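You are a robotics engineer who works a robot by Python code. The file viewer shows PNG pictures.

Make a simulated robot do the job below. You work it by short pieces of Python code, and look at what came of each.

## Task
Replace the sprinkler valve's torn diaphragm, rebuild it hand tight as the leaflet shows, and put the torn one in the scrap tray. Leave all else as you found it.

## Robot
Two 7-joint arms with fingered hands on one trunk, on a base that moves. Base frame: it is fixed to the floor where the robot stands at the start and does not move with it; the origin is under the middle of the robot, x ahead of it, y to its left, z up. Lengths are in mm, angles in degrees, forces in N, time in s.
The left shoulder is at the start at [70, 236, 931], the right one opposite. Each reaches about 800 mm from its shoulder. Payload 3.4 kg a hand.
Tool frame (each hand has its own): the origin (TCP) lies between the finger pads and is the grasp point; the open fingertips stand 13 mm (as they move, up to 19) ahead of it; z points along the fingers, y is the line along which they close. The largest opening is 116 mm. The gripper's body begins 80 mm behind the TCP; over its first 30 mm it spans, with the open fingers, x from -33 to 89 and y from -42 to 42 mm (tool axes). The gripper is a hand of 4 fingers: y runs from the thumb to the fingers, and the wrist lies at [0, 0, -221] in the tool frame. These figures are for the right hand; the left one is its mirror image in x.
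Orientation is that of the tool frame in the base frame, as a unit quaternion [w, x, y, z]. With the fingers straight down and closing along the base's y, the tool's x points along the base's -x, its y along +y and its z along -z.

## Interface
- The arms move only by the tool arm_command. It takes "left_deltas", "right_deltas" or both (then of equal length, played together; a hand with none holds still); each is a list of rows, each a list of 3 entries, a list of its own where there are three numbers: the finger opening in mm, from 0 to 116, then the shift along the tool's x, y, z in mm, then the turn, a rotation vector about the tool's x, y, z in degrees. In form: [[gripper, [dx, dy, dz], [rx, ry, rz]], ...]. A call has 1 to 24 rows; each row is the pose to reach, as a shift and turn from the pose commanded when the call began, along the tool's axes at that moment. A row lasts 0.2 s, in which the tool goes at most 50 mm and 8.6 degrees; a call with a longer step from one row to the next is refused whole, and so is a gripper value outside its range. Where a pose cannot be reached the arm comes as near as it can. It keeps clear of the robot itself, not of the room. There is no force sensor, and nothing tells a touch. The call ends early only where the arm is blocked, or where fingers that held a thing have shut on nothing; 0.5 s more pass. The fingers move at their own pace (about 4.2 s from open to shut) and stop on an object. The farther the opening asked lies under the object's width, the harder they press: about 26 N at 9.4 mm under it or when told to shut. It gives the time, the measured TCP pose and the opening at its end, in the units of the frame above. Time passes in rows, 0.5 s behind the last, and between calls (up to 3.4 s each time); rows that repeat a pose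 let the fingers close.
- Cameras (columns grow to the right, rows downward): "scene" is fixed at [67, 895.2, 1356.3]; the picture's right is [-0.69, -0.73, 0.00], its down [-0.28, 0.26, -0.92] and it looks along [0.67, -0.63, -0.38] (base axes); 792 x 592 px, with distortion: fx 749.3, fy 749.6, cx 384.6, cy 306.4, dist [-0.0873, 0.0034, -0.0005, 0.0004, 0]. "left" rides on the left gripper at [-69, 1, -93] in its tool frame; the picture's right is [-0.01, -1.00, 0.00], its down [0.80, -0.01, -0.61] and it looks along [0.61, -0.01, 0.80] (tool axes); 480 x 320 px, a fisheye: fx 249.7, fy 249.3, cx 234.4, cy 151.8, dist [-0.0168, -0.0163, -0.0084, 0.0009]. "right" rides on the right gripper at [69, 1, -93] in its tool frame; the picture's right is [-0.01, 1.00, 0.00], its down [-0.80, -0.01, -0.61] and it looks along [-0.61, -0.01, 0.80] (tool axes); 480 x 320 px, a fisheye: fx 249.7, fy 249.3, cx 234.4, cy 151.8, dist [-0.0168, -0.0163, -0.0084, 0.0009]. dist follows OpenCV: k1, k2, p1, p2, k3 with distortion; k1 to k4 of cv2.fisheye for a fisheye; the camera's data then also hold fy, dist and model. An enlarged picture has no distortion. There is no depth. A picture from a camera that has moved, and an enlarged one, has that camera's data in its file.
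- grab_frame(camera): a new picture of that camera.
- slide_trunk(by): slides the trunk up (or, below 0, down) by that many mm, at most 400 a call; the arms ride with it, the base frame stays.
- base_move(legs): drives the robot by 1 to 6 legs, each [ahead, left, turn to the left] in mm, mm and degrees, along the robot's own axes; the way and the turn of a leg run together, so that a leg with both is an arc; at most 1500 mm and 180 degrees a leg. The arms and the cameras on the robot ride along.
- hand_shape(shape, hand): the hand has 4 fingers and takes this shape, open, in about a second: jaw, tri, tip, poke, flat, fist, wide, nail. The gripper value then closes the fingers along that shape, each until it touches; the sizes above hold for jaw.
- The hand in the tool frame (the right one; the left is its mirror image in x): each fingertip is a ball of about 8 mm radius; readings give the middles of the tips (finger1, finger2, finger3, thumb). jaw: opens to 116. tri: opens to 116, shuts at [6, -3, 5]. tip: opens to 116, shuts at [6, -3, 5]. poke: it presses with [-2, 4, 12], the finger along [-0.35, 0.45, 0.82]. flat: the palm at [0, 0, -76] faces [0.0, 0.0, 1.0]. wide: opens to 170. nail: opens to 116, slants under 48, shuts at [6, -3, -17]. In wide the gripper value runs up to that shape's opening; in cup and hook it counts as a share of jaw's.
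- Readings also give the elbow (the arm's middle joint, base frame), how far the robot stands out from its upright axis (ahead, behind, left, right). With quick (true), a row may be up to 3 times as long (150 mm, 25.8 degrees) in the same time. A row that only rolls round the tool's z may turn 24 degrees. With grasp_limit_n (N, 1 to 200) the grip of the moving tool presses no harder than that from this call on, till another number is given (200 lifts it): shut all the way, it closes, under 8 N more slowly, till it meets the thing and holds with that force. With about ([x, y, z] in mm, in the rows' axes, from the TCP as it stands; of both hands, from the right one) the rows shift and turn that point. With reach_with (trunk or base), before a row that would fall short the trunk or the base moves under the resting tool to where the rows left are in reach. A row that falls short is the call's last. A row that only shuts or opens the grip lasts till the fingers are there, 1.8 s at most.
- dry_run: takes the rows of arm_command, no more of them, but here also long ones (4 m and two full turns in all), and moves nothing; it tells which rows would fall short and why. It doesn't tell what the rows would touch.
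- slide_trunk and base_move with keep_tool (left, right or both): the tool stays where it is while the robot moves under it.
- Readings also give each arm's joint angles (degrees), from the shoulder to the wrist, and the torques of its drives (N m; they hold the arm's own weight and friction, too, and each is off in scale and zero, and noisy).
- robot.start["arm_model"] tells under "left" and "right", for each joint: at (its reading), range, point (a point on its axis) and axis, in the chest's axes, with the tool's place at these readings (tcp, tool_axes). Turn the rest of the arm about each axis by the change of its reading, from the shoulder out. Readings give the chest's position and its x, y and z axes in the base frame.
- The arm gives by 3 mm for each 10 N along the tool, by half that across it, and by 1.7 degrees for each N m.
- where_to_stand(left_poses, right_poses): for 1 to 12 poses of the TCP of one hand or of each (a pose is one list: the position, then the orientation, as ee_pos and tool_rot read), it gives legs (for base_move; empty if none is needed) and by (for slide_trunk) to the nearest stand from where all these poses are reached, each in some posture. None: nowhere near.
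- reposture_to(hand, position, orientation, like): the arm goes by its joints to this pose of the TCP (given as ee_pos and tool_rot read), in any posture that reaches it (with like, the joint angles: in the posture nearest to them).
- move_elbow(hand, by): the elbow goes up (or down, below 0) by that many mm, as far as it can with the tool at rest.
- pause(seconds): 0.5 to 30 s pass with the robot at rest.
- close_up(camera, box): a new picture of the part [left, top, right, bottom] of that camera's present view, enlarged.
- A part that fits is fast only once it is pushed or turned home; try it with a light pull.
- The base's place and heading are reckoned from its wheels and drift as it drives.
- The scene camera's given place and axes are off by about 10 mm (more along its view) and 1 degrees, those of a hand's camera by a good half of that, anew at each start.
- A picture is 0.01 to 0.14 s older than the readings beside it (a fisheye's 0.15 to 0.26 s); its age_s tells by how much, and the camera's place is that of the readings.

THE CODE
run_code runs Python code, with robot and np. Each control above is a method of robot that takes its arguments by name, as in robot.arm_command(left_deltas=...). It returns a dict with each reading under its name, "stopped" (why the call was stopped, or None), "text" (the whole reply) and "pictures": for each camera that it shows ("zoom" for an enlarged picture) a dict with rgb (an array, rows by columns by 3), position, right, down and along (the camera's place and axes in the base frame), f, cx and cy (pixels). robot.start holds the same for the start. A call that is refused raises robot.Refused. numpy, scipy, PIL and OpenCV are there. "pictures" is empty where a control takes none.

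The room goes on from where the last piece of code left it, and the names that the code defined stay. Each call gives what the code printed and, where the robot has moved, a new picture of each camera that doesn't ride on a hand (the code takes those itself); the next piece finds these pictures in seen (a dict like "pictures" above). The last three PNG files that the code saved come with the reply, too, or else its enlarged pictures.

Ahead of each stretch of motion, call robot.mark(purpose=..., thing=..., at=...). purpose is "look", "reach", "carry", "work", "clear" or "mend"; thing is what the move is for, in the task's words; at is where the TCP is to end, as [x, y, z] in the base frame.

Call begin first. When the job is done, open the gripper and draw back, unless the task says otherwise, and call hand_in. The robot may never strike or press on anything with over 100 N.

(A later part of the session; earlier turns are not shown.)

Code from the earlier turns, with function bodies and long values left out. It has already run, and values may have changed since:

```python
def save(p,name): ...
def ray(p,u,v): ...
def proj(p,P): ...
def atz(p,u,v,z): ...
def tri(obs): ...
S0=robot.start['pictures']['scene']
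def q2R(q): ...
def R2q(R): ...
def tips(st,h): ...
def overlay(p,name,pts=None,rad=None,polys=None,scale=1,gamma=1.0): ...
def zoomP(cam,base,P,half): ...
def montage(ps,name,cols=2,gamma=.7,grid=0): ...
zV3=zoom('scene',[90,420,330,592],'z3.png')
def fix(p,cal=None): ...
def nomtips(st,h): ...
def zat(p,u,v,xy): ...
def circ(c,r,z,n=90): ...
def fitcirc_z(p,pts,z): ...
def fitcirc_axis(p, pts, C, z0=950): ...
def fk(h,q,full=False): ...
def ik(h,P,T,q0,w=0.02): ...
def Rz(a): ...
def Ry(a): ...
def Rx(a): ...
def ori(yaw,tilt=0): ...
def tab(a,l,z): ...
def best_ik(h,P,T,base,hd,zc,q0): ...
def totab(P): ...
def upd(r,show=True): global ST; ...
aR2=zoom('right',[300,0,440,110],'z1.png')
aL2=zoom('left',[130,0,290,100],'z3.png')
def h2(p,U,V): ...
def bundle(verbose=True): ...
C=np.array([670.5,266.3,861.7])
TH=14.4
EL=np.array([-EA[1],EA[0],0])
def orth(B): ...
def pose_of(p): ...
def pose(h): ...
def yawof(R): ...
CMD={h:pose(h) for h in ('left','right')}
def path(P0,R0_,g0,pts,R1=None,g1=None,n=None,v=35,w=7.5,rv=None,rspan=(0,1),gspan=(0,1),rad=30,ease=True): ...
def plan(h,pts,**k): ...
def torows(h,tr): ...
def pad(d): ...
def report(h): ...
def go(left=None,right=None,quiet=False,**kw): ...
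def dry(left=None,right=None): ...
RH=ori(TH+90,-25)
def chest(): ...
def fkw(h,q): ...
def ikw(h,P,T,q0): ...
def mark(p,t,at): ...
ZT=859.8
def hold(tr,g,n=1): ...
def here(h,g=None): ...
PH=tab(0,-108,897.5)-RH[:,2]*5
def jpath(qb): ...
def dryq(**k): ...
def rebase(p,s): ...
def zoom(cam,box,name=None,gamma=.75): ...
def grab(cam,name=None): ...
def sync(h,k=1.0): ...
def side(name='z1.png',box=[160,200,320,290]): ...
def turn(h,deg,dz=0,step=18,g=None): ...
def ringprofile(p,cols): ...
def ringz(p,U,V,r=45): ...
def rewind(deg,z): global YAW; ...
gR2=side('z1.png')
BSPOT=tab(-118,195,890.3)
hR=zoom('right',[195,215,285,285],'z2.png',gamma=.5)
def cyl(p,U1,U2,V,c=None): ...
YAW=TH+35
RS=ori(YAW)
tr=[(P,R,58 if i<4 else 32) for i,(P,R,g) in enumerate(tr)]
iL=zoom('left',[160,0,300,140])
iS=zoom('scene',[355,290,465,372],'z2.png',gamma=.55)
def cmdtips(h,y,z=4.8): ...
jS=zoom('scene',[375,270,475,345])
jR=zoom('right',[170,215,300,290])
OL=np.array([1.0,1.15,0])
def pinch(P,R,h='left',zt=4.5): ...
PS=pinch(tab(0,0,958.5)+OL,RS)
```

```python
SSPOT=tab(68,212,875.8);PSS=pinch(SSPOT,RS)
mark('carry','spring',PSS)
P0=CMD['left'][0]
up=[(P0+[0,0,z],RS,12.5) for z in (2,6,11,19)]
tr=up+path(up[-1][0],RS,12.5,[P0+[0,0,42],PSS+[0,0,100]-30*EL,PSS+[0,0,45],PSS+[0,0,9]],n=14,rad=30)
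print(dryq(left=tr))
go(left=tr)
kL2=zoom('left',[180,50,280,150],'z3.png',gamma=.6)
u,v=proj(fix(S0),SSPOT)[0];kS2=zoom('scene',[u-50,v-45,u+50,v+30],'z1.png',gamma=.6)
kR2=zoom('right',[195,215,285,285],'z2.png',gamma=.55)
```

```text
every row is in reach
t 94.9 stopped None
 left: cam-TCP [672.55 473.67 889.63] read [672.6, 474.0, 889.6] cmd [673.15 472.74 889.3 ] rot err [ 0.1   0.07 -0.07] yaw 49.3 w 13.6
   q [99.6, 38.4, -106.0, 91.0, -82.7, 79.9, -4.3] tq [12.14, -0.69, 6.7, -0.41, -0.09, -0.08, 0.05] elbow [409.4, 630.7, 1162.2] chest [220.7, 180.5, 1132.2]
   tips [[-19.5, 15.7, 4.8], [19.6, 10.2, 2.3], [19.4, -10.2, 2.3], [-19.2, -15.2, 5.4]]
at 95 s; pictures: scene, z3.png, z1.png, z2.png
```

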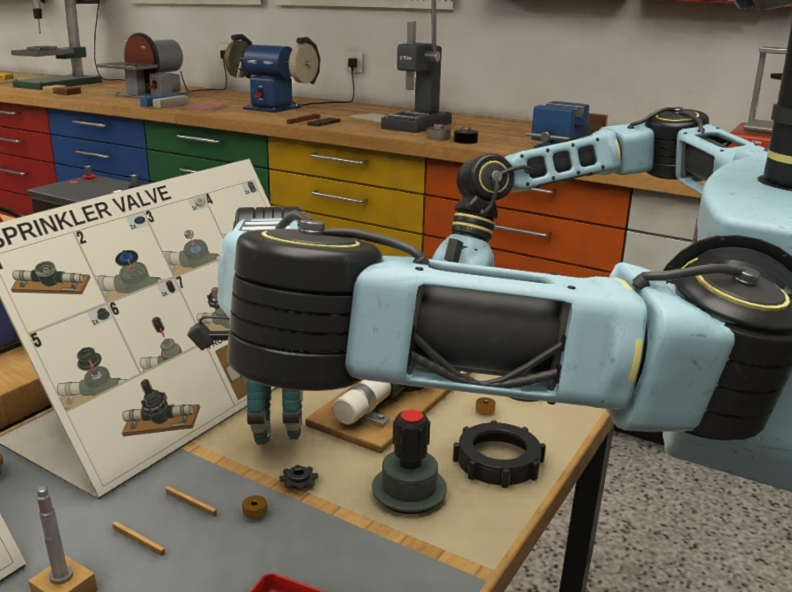

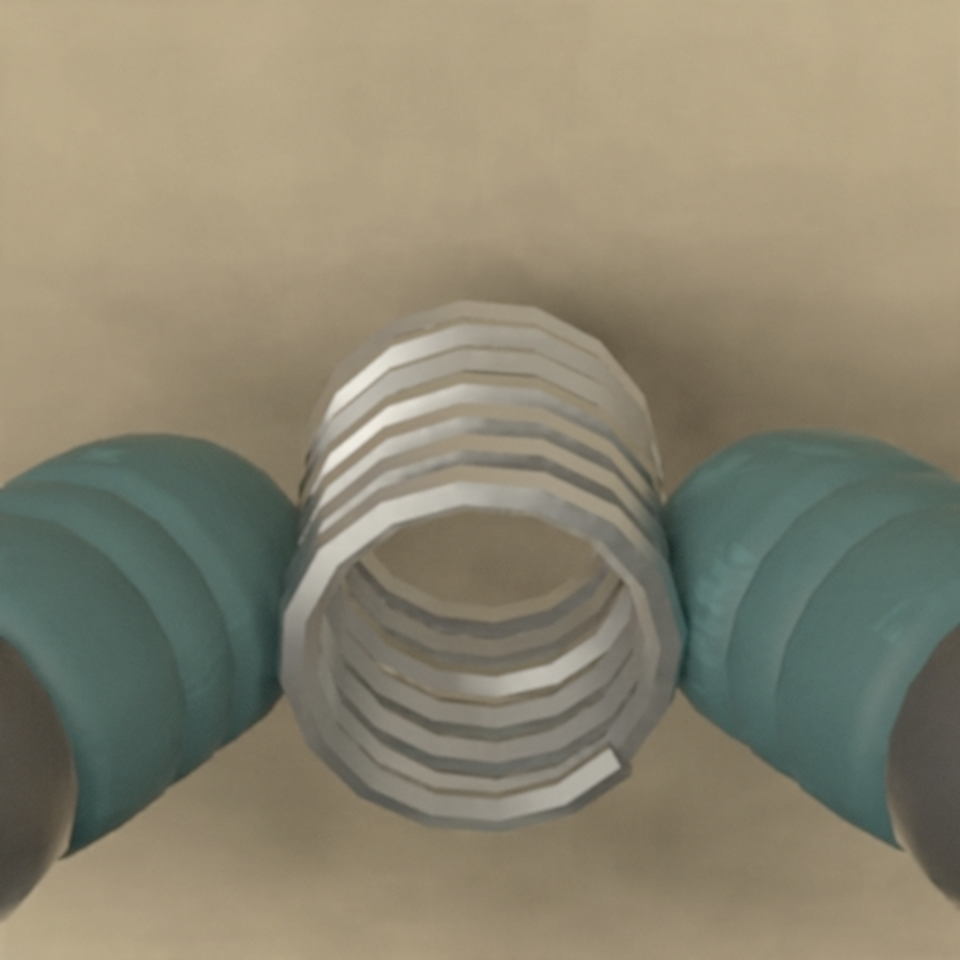

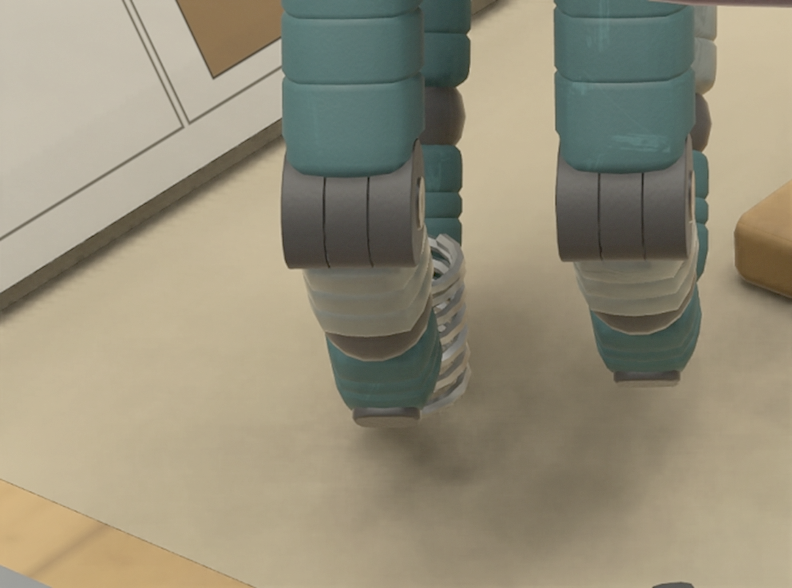

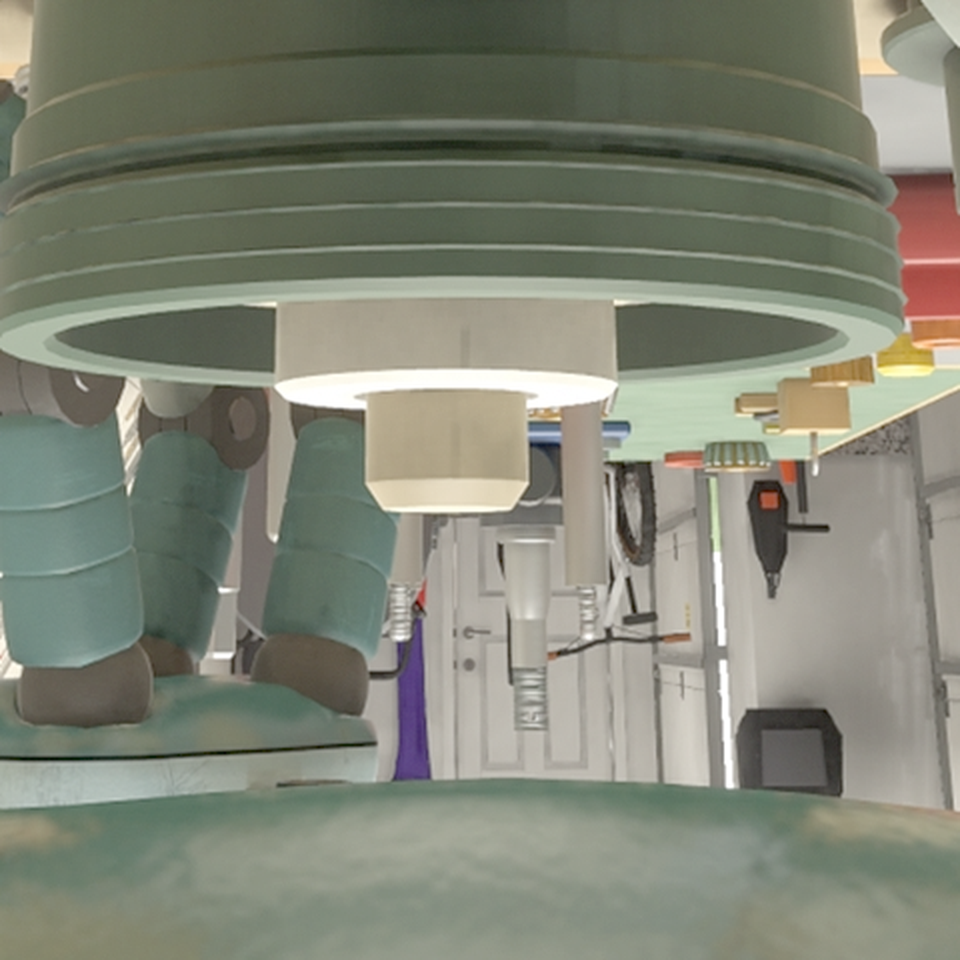

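```python
go(left=plan('left',[PSS],n=4))
kL3=zoom('left',[180,50,280,150])
mark('clear','spring',PSS+[0,0,60])
go(left=here('left',30),quiet=True)
kL4=zoom('left',[180,50,280,150])
# left hand waits on its way to the diaphragm, already tilted for it
RD=ori(TH+35,15); print(RD@np.array([38,0,0]))
WAIT=tab(35,185,1010)
go(left=plan('left',[PSS+[0,0,50],WAIT],R1=RD,rspan=(.3,1),n=7))
montage([kL3,kL4],'z1.png')
mark('clear','sprinkler valve pipe',PH-RH[:,2]*50)
go(right=here('right',44),quiet=True)
RW=ori(72,-15); print(RW@np.array([-38,0,0]))
mark('reach','spacer',pinch(tab(0,0,943),RW,'right'))
tr=plan('right',[PH-RH[:,2]*50,tab(0,-100,1000),pinch(tab(0,0,995),RW,'right'),pinch(tab(0,0,962),RW,'right')],R1=RW,rspan=(.25,.8),n=13,rad=30)
tr=[(P,R,44 if i<5 else 35) for i,(P,R,g) in enumerate(tr)]
print(dryq(right=tr))
go(right=tr)
mR=zoom('right',[160,10,320,170]);overlay(fix(mR),'z2.png',polys=[circ(C,34.5,939.8),circ(C,15,943)],scale=2,gamma=.7)
mS=zoom('scene',[360,285,470,367]);overlay(fix(mS),'z3.png',pts=cmdtips('right',25.5),rad=8,gamma=.55,scale=1.4,polys=[np.array([tab(0,0,930),tab(0,0,1000)])])
```

```text
t 96.4 stopped None
 left: cam-TCP [672.25 473.08 879.56] read [672.2, 473.2, 879.6] cmd [673.15 472.74 880.3 ] rot err [0.02 0.05 0.04] yaw 49.4 w 14.7
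   q [98.6, 38.2, -106.4, 90.7, -83.4, 78.8, -4.2] tq [12.45, -0.43, 6.69, -0.37, -0.09, -0.04, 0.02] elbow [410.1, 626.0, 1158.8] chest [220.6, 180.5, 1132.2]
   tips [[-19.5, 15.7, 4.8], [19.4, 8.3, 2.2], [18.7, -8.0, 1.9], [-19.2, -15.2, 5.4]]
t 97.5 stopped None
[-23.89 -27.87   9.84]
t 99.4 stopped None
 left: cam-TCP [ 660.31  452.58 1011.04] read [660.4, 452.7, 1011.5] cmd [ 659.94  452.43 1010.  ] rot err [ 0.15 -0.08  0.03] yaw 49.4 w 29.6
   q [105.2, 35.9, -95.7, 79.4, -63.8, 98.1, -9.9] tq [12.73, -1.0, 6.58, -1.03, 0.2, 0.09, 0.02] elbow [415.1, 616.2, 1188.5] chest [220.7, 180.5, 1132.2]
   tips [[-18.8, 23.0, 5.1], [19.2, 22.5, 4.9], [18.6, -22.4, 3.8], [-18.6, -22.9, 4.6]]
t 101.4 stopped None
[11.34 34.91  9.84]
every row is in reach
t 104.6 stopped None
 right: cam-TCP [679.11 280.3  973.23] read [679.2, 280.2, 973.2] cmd [677.21 280.43 971.13] rot err [-0.01 -0.06  0.02] yaw 72.0 w 34.0
   q [112.4, 28.2, -104.9, 101.9, -75.1, 67.7, 103.3] tq [7.61, 1.55, 5.86, -3.02, -0.13, -0.12, -0.07] elbow [600.9, -73.7, 1219.6] chest [220.2, 181.4, 1129.7]
   tips [[19.5, 25.7, 4.6], [-18.6, 25.1, 4.8], [-18.7, -25.2, 5.1], [18.5, -24.9, 4.8]]
at 105 s; pictures: scene, z1.png, z2.png, z3.png
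```

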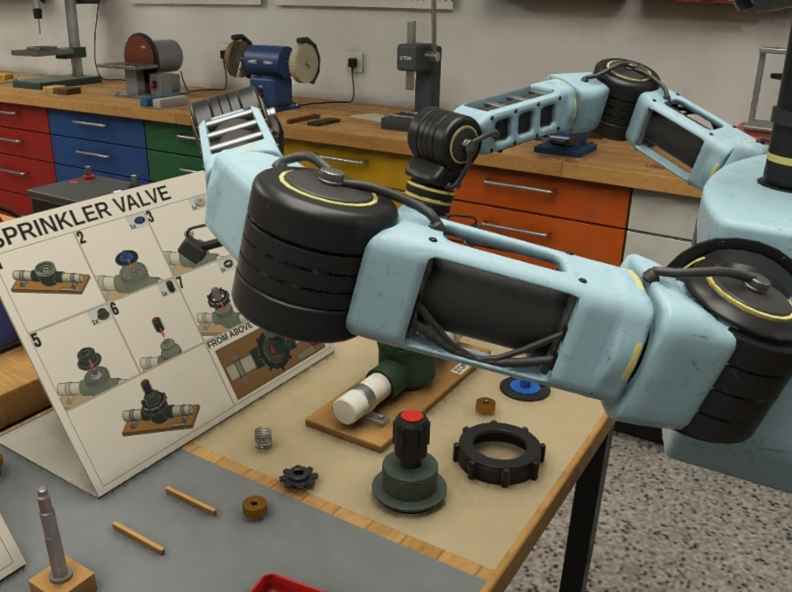

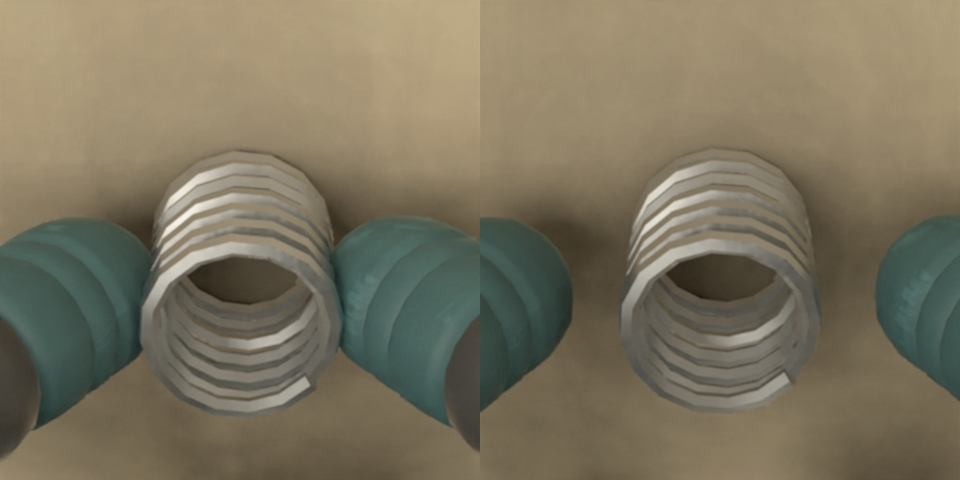

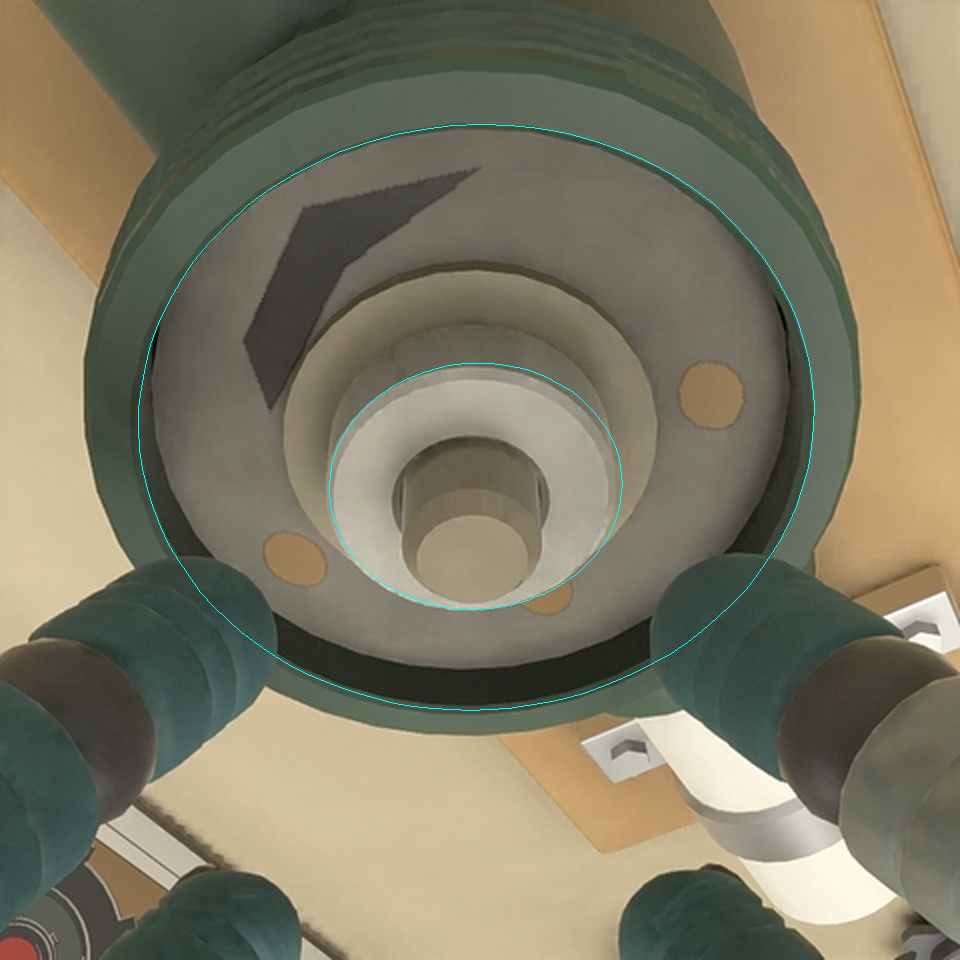

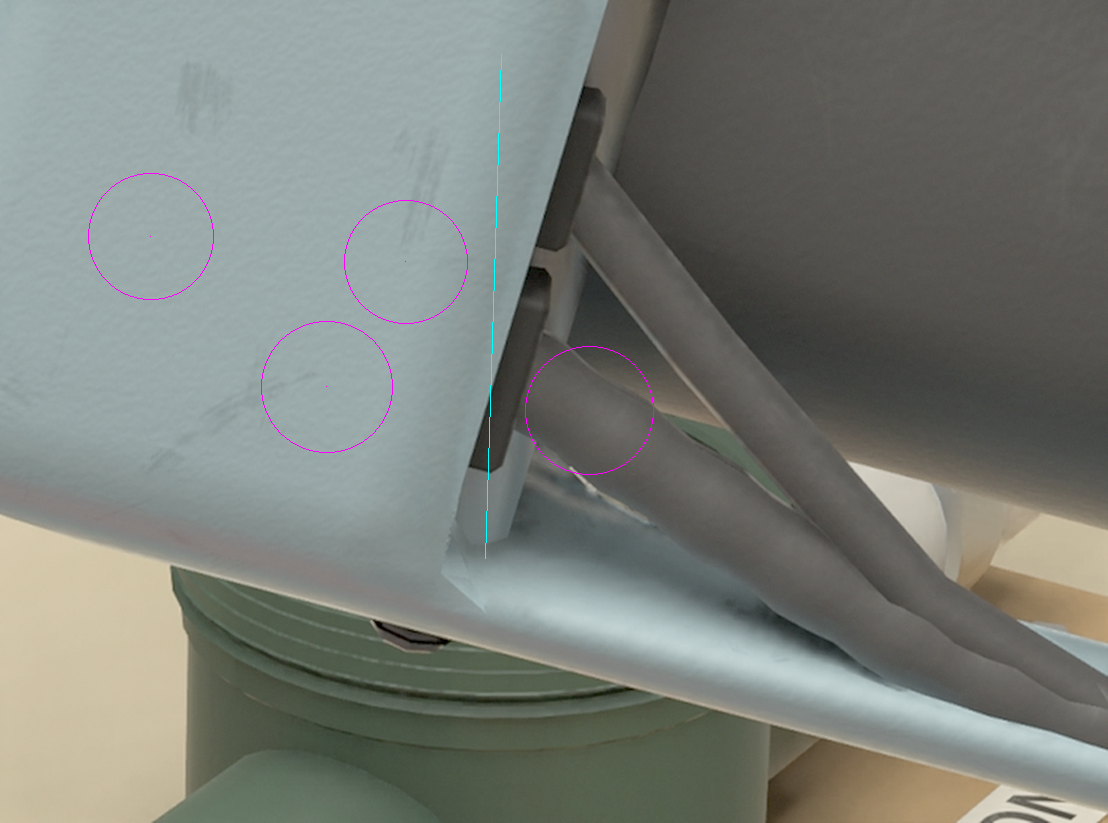

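```python
sync('right')
def ballpoly(p,X,r=8):
    o=np.array(p['position']);d=X-o;L=np.linalg.norm(d);d/=L;a=np.cross(d,[0,0,1.]);a/=np.linalg.norm(a);b=np.cross(d,a);t=np.linspace(0,2*np.pi,40)
    return X+r*(np.outer(np.cos(t),a)+np.outer(np.sin(t),b))
q=fix(mR);overlay(q,'z1.png',polys=[ballpoly(q,X) for X in cmdtips('right',25.2)],scale=2,gamma=.6)
print(fitcirc_z(mR,[(U/2,V/2) for U,V in [(330,485),(476,366),(622,485),(475,610),(372,400),(580,400)]],942.7))
mL=grab('left','l.png');u,v=proj(fix(mL),tab(0,0,950))[0]
mL2=zoom('left',[u-40,v-40,u+40,v+40]);q=fix(mL2);overlay(q,'z2.png',polys=[ballpoly(q,X) for X in cmdtips('right',25.2)]+[circ(C,15,942.7)],scale=2,gamma=.6)
```

```text
(array([672.16, 264.94,  15.04]), 0.18412669142911575)
at 105 s; pictures: z1.png, l.png, z2.png
```

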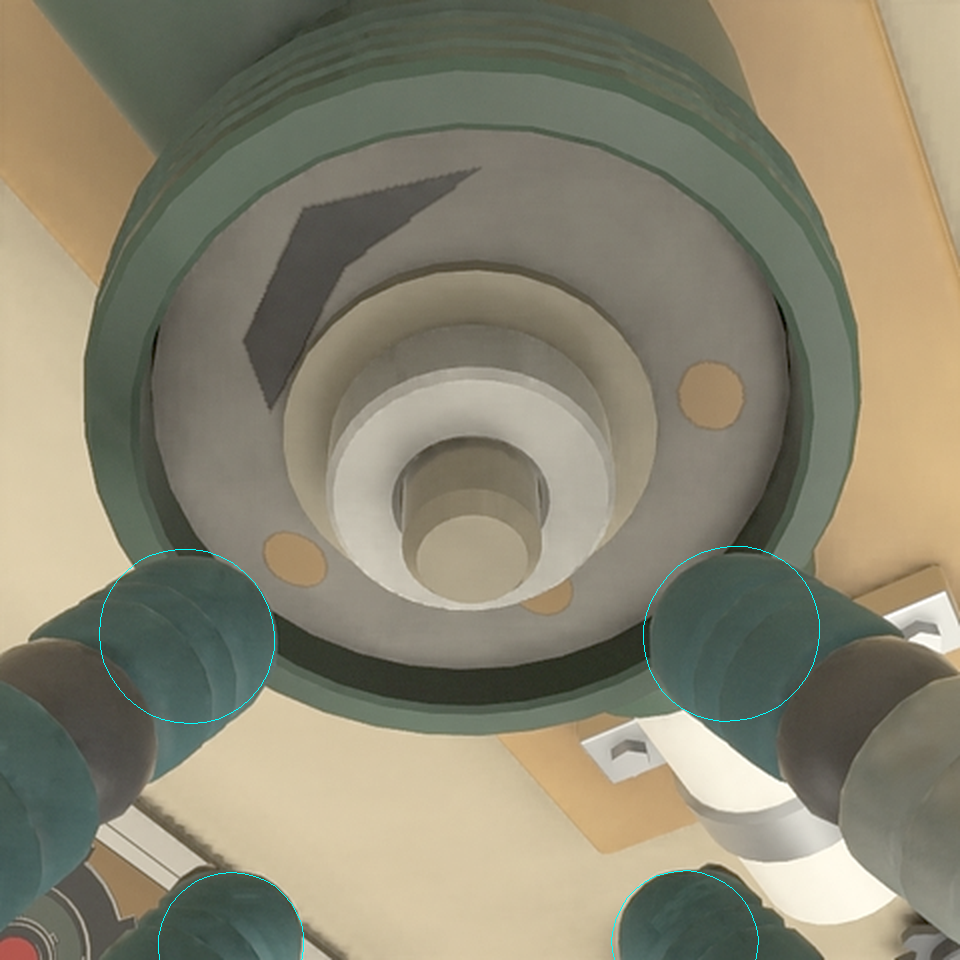

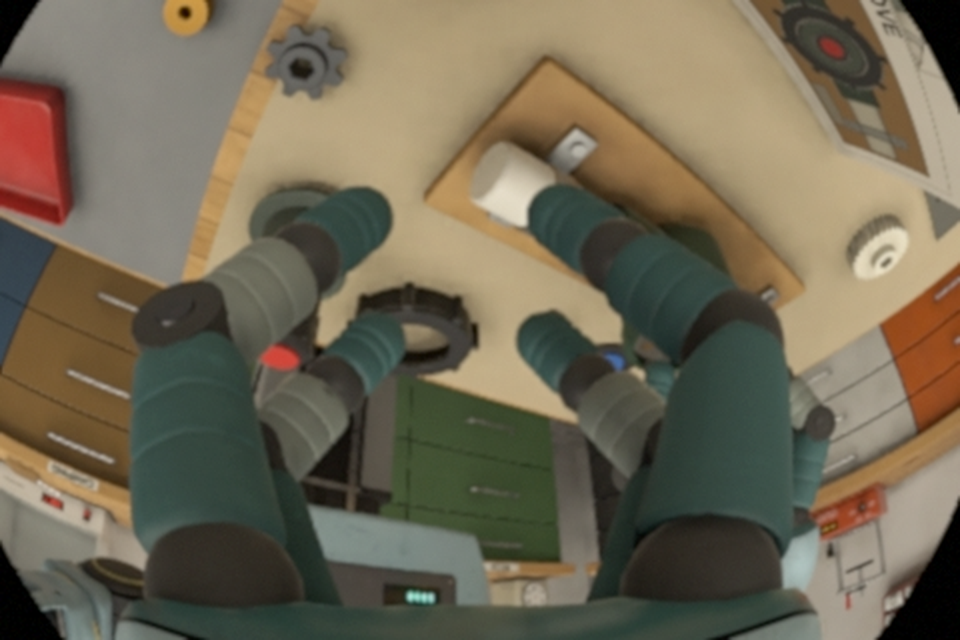

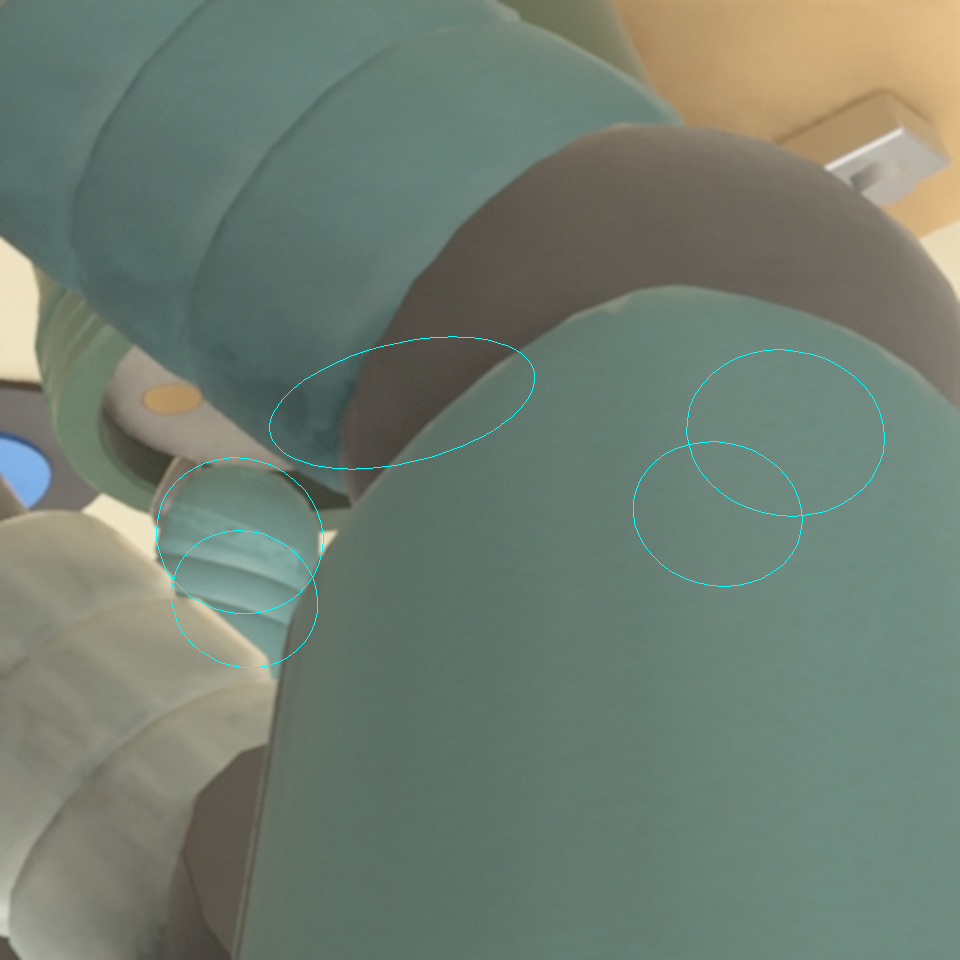

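```python
CW=np.array([672.3,264.9,942.6]);PW=pinch(CW,RW,'right')
go(right=plan('right',[PW+[0,0,10],PW],R1=RW,n=6))
nR0=zoom('right',[160,30,320,190],'z1.png',gamma=.6)
go(right=here('right',23))
nR1=zoom('right',[160,30,320,190],'z2.png',gamma=.6)
```

```text
t 106.0 stopped None
 right: cam-TCP [677.58 282.44 954.11] read [677.5, 282.5, 954.4] cmd [677.46 280.79 951.73] rot err [-0.   -0.04  0.03] yaw 72.0 w 34.0
   q [110.7, 27.9, -106.3, 102.7, -77.4, 65.6, 104.4] tq [7.57, 0.5, 5.67, -2.25, -0.22, -0.16, -0.03] elbow [606.1, -73.0, 1214.4] chest [220.3, 181.4, 1129.7]
   tips [[19.5, 25.7, 4.6], [-18.6, 25.1, 4.8], [-18.7, -25.2, 5.1], [18.5, -24.9, 4.8]]
t 107.2 stopped None
 right: cam-TCP [677.25 280.67 952.62] read [677.2, 280.5, 952.7] cmd [677.46 280.79 951.73] rot err [0.03 0.02 0.02] yaw 72.0 w 22.7
   q [110.6, 27.9, -106.3, 102.6, -77.4, 65.5, 104.4] tq [7.9, 1.02, 5.76, -2.69, -0.09, -0.08, -0.06] elbow [606.1, -73.0, 1214.4] chest [220.2, 181.3, 1129.7]
   tips [[19.2, 22.0, 4.9], [-19.4, 12.1, 1.6], [-18.9, -11.3, 1.2], [17.5, -20.3, 4.5]]
at 107 s; pictures: scene, z1.png, z2.png
```

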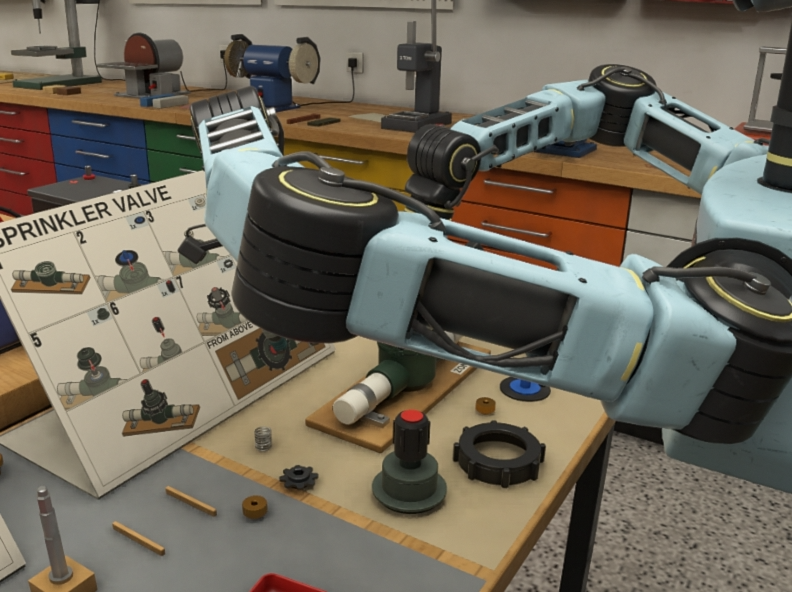

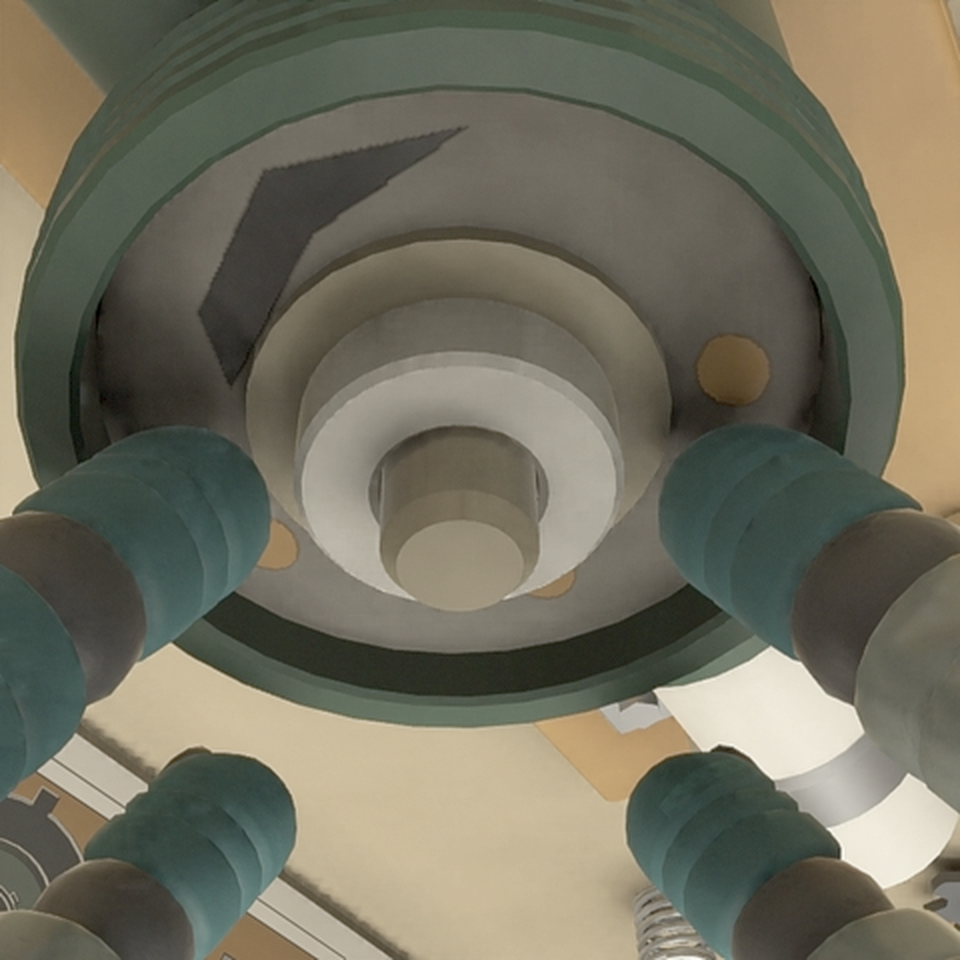

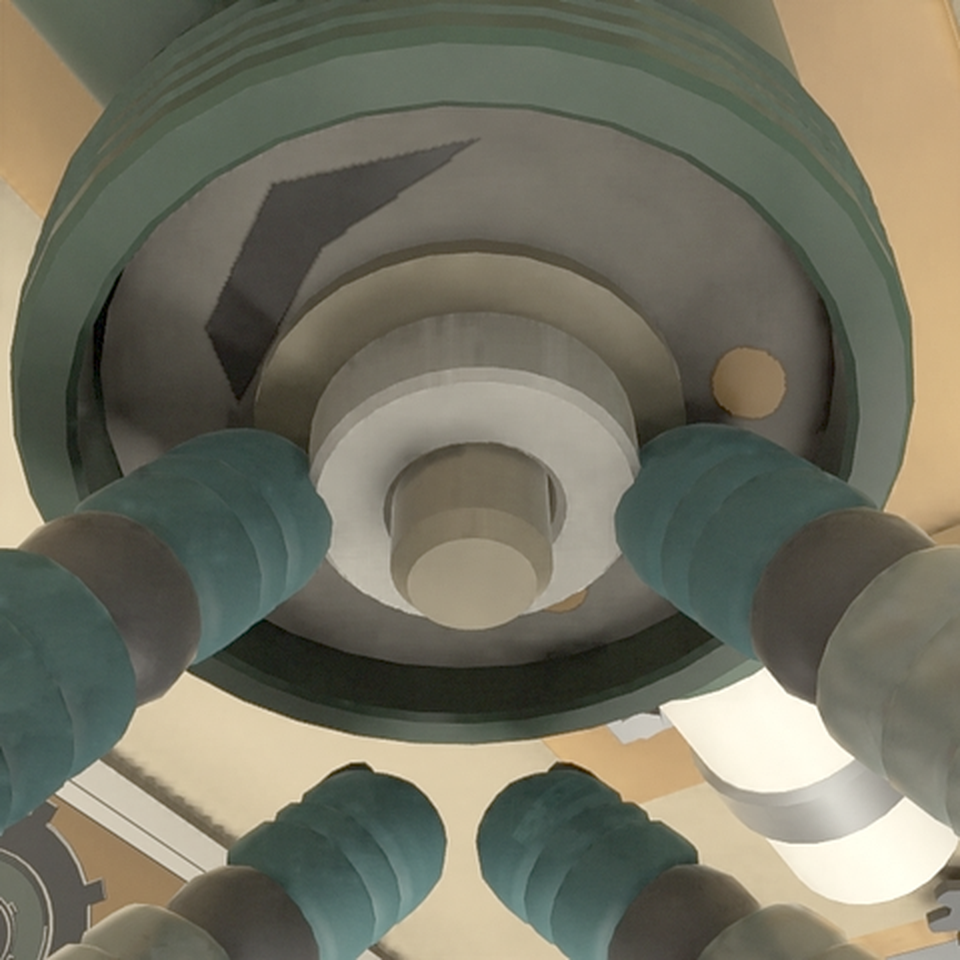

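```python
PARK=pinch(tab(20,-195,965),RW,'right')
mark('carry','spacer',PARK)
go(right=[(PW+[0,0,z],RW,23) for z in (1.5,4,8,12,16,20,23)])
nR2=zoom('right',[160,30,320,190],'z1.png',gamma=.6)
```

```text
t 109.3 stopped None
 right: cam-TCP [676.25 281.98 975.53] read [676.4, 281.9, 975.5] cmd [677.46 280.79 974.73] rot err [ 0.07 -0.04  0.06] yaw 72.1 w 24.8
   q [112.4, 28.1, -104.4, 102.1, -75.1, 68.1, 103.8] tq [8.09, 1.42, 5.74, -3.08, -0.1, -0.07, -0.04] elbow [604.8, -73.2, 1219.8] chest [220.2, 181.3, 1129.7]
   tips [[18.8, 22.9, 5.2], [-19.1, 20.4, 3.8], [-18.6, -19.4, 3.9], [17.5, -20.3, 4.5]]
at 109 s; pictures: scene, z1.png
```

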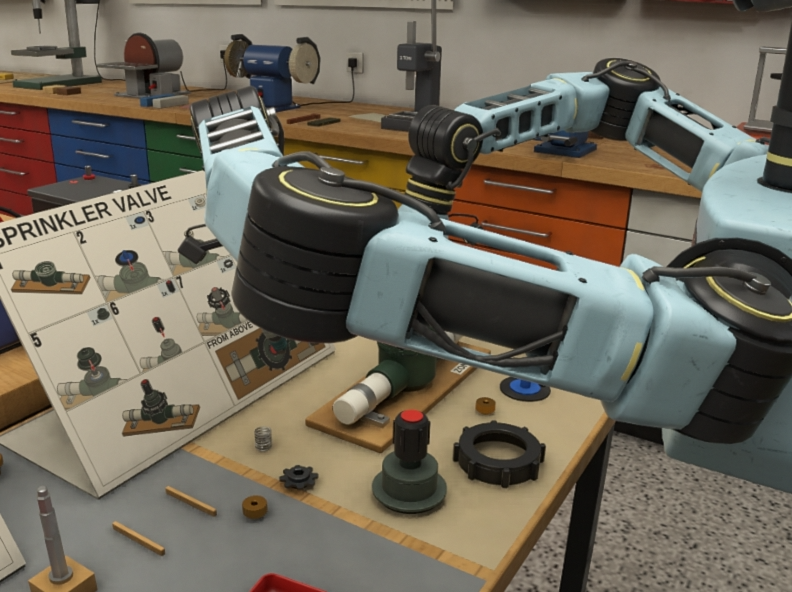

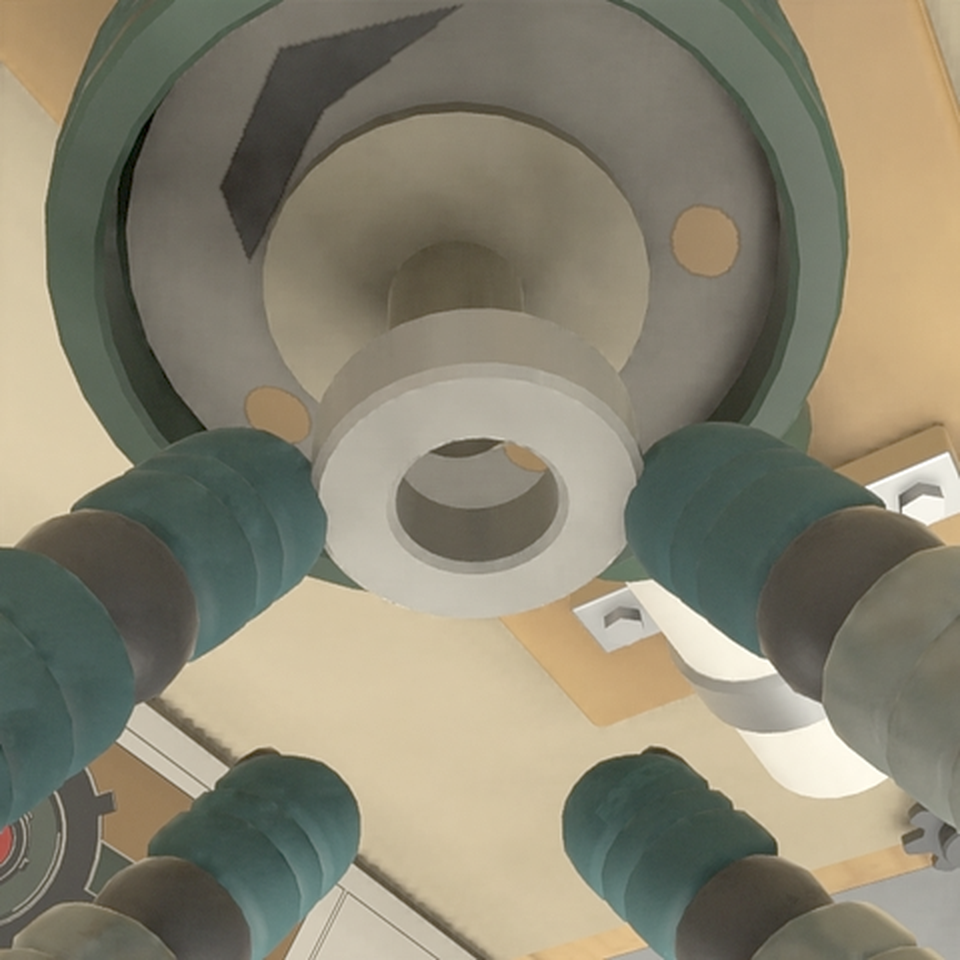

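```python
PARK=pinch(tab(40,-225,888),RW,'right')
mark('carry','spacer',PARK)
go(right=plan('right',[pinch(tab(0,-5,978),RW,'right'),pinch(tab(36,-205,965),RW,'right'),PARK],n=12,rad=45))
PD=pinch(tab(0,0,945.5)+OL,RD)
mark('reach','torn diaphragm',PD)
tr=plan('left',[PD+[0,0,48],PD+[0,0,20]],R1=RD,n=10,rad=25)
go(left=[(P,R,26) for P,R,g in tr])
nR3=zoom('right',[160,30,320,190]);montage([nR2,nR3],'z1.png')
oL=zoom('left',[160,20,310,170]);q=fix(oL);overlay(q,'z2.png',polys=[circ(C,34.5,939.8),circ(C,20,935.1),circ(C,5,953)],scale=2,gamma=.7)
oS=zoom('scene',[360,285,470,367]);overlay(fix(oS),'z3.png',pts=cmdtips('left',21),rad=8,gamma=.55,scale=1.4,polys=[np.array([tab(0,0,930),tab(0,0,1000)])])
```

```text
t 112.3 stopped None
 right: cam-TCP [770.7   72.43 896.21] read [770.7, 72.4, 896.3] cmd [771.91  72.44 897.13] rot err [ 0.08 -0.08  0.03] yaw 72.0 w 23.7
   q [106.3, 59.8, -113.2, 101.8, -78.9, 65.2, 70.8] tq [6.62, -2.35, 6.35, -1.56, 0.08, -0.03, -0.08] elbow [552.4, -205.9, 1163.4] chest [219.8, 179.7, 1129.3]
   tips [[18.9, 22.4, 5.3], [-18.7, 16.4, 4.4], [-18.8, -17.1, 4.3], [17.5, -20.3, 4.5]]
t 115.8 stopped None
 left: cam-TCP [662.15 252.48 975.11] read [662.1, 252.7, 975.2] cmd [662.17 253.   974.63] rot err [ 0.14 -0.    0.17] yaw 49.6 w 26.2
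   q [103.2, 10.0, -96.8, 75.8, -61.7, 86.4, 9.2] tq [12.68, 0.94, 6.41, -1.1, 0.14, -0.04, 0.0] elbow [483.2, 512.7, 1188.2] chest [221.8, 179.4, 1130.2]
   tips [[-19.1, 20.3, 4.0], [18.7, 20.8, 4.4], [19.2, -20.5, 4.0], [-19.3, -20.7, 4.1]]
at 116 s; pictures: scene, z1.png, z2.png, z3.png
```

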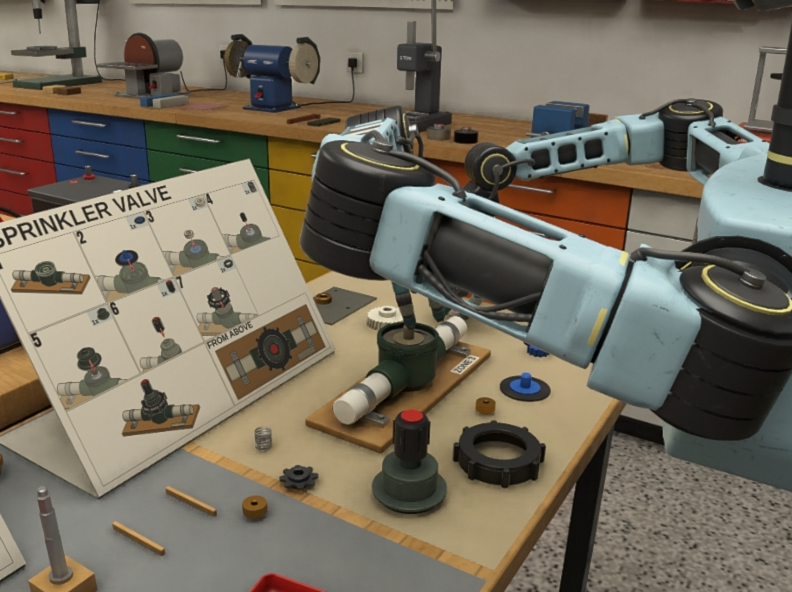

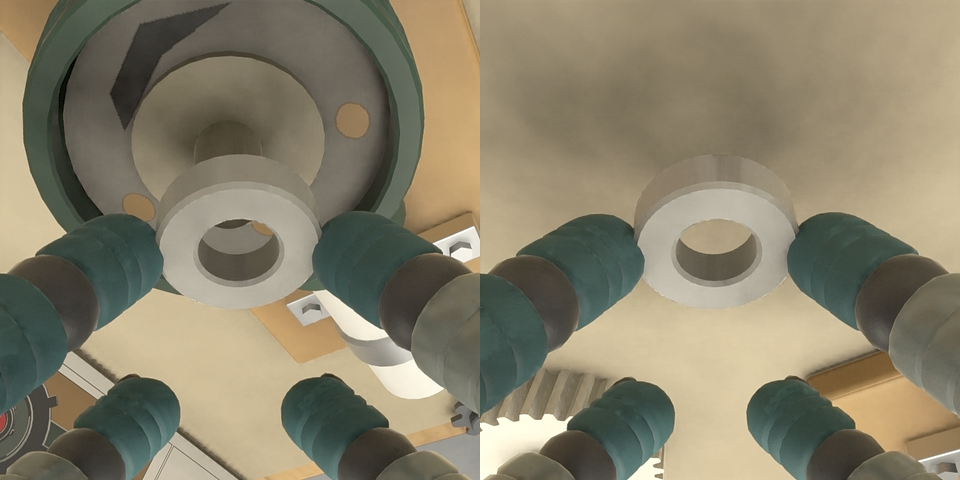

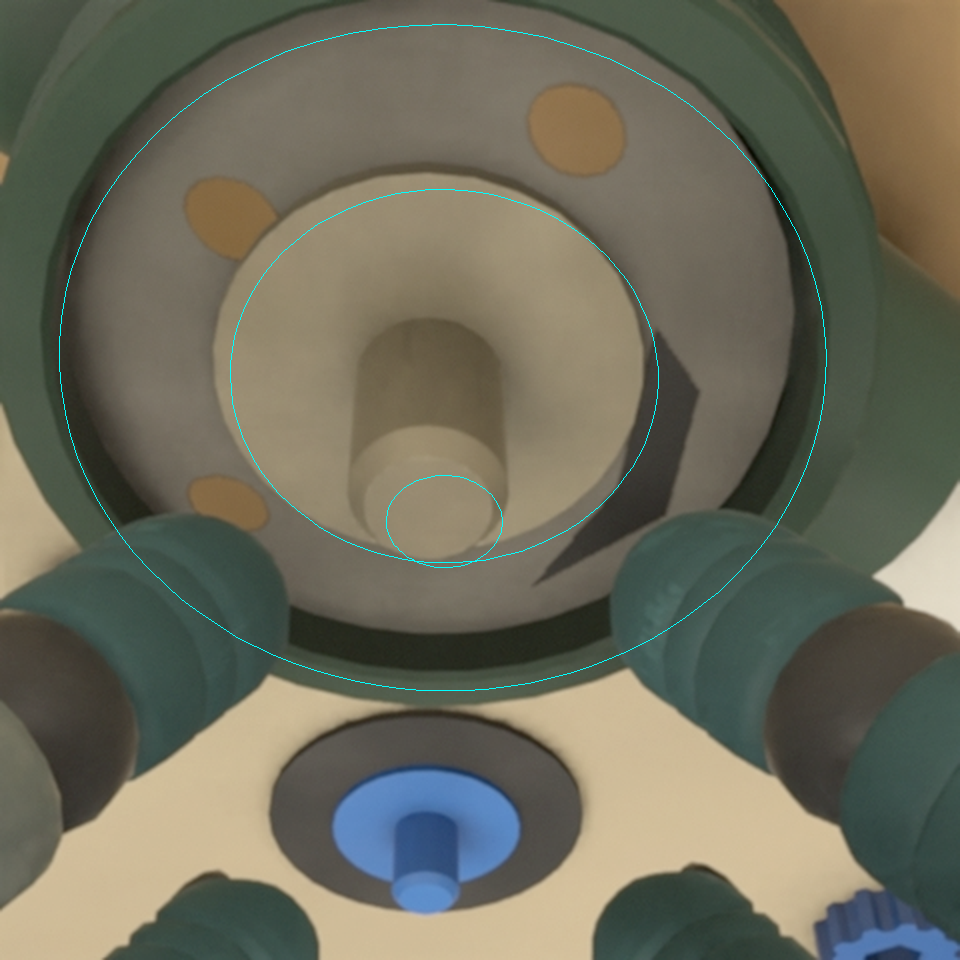

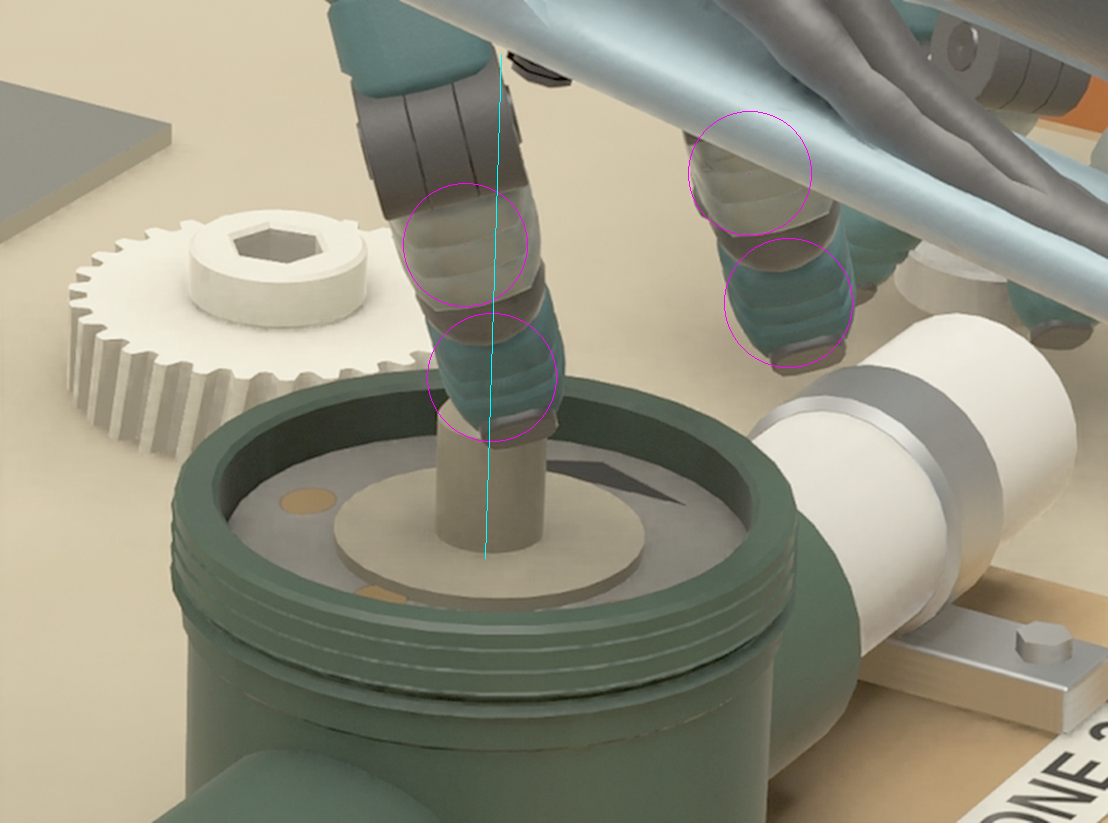

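```python
PD=PD+1.2*RD[:,1]+[0,0,.3]
go(left=hold(plan('left',[PD],n=5),6))
pL0=zoom('left',[140,10,330,200],'z1.png',gamma=.6)
TRAY=np.mean([atz(fix(aL2),U/2,V/2,ZT+25) for U,V in [(108,300),(480,232),(545,598),(228,648)]],0);print(TRAY,totab(TRAY))
print(tri([(fix(aL2),468/2,243/2),(fix(aR2),374/2,597/2),(fix(zV3),597,510)]))
mark('carry','torn diaphragm',pinch([TRAY[0],TRAY[1],880],RD))
go(left=[(PD+[0,0,z],RD,6) for z in (1.5,4,8,13,20,26)])
pL1=zoom('left',[140,10,330,200],'z2.png',gamma=.6)
pS=zoom('scene',[360,285,470,367],'z3.png',gamma=.55)
```

```text
t 118.6 stopped None
 left: cam-TCP [661.13 254.01 954.72] read [661.1, 254.2, 954.5] cmd [661.26 253.79 954.93] rot err [ 0.11 -0.06 -0.01] yaw 49.4 w 10.9
   q [101.4, 10.7, -98.0, 77.3, -63.2, 84.2, 9.3] tq [12.78, 1.26, 6.46, -0.87, 0.2, 0.14, 0.03] elbow [481.2, 516.6, 1183.2] chest [222.0, 179.3, 1130.2]
   tips [[-18.9, 13.7, 4.0], [18.8, 3.7, 1.3], [18.9, -6.4, 1.2], [-19.3, -11.1, 4.3]]
[424.3  646.98 884.8 ] [-144.85  432.04  884.8 ]
(array([491.71, 615.46, 879.33]), [1.3, 1.1, 0.6])
t 120.3 stopped None
 left: cam-TCP [661.86 253.36 979.94] read [661.7, 253.5, 979.7] cmd [661.26 253.79 980.93] rot err [ 0.16 -0.02  0.07] yaw 49.5 w 10.0
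   q [103.5, 10.3, -96.3, 75.9, -61.7, 87.0, 9.3] tq [13.18, 0.39, 6.76, -1.28, 0.18, 0.03, -0.02] elbow [478.0, 513.2, 1191.2] chest [221.8, 179.4, 1130.2]
   tips [[-18.9, 13.7, 4.0], [19.1, 3.6, 2.0], [19.7, -6.4, 2.6], [-18.8, -11.9, 4.2]]
at 120 s; pictures: scene, z1.png, z2.png, z3.png
```

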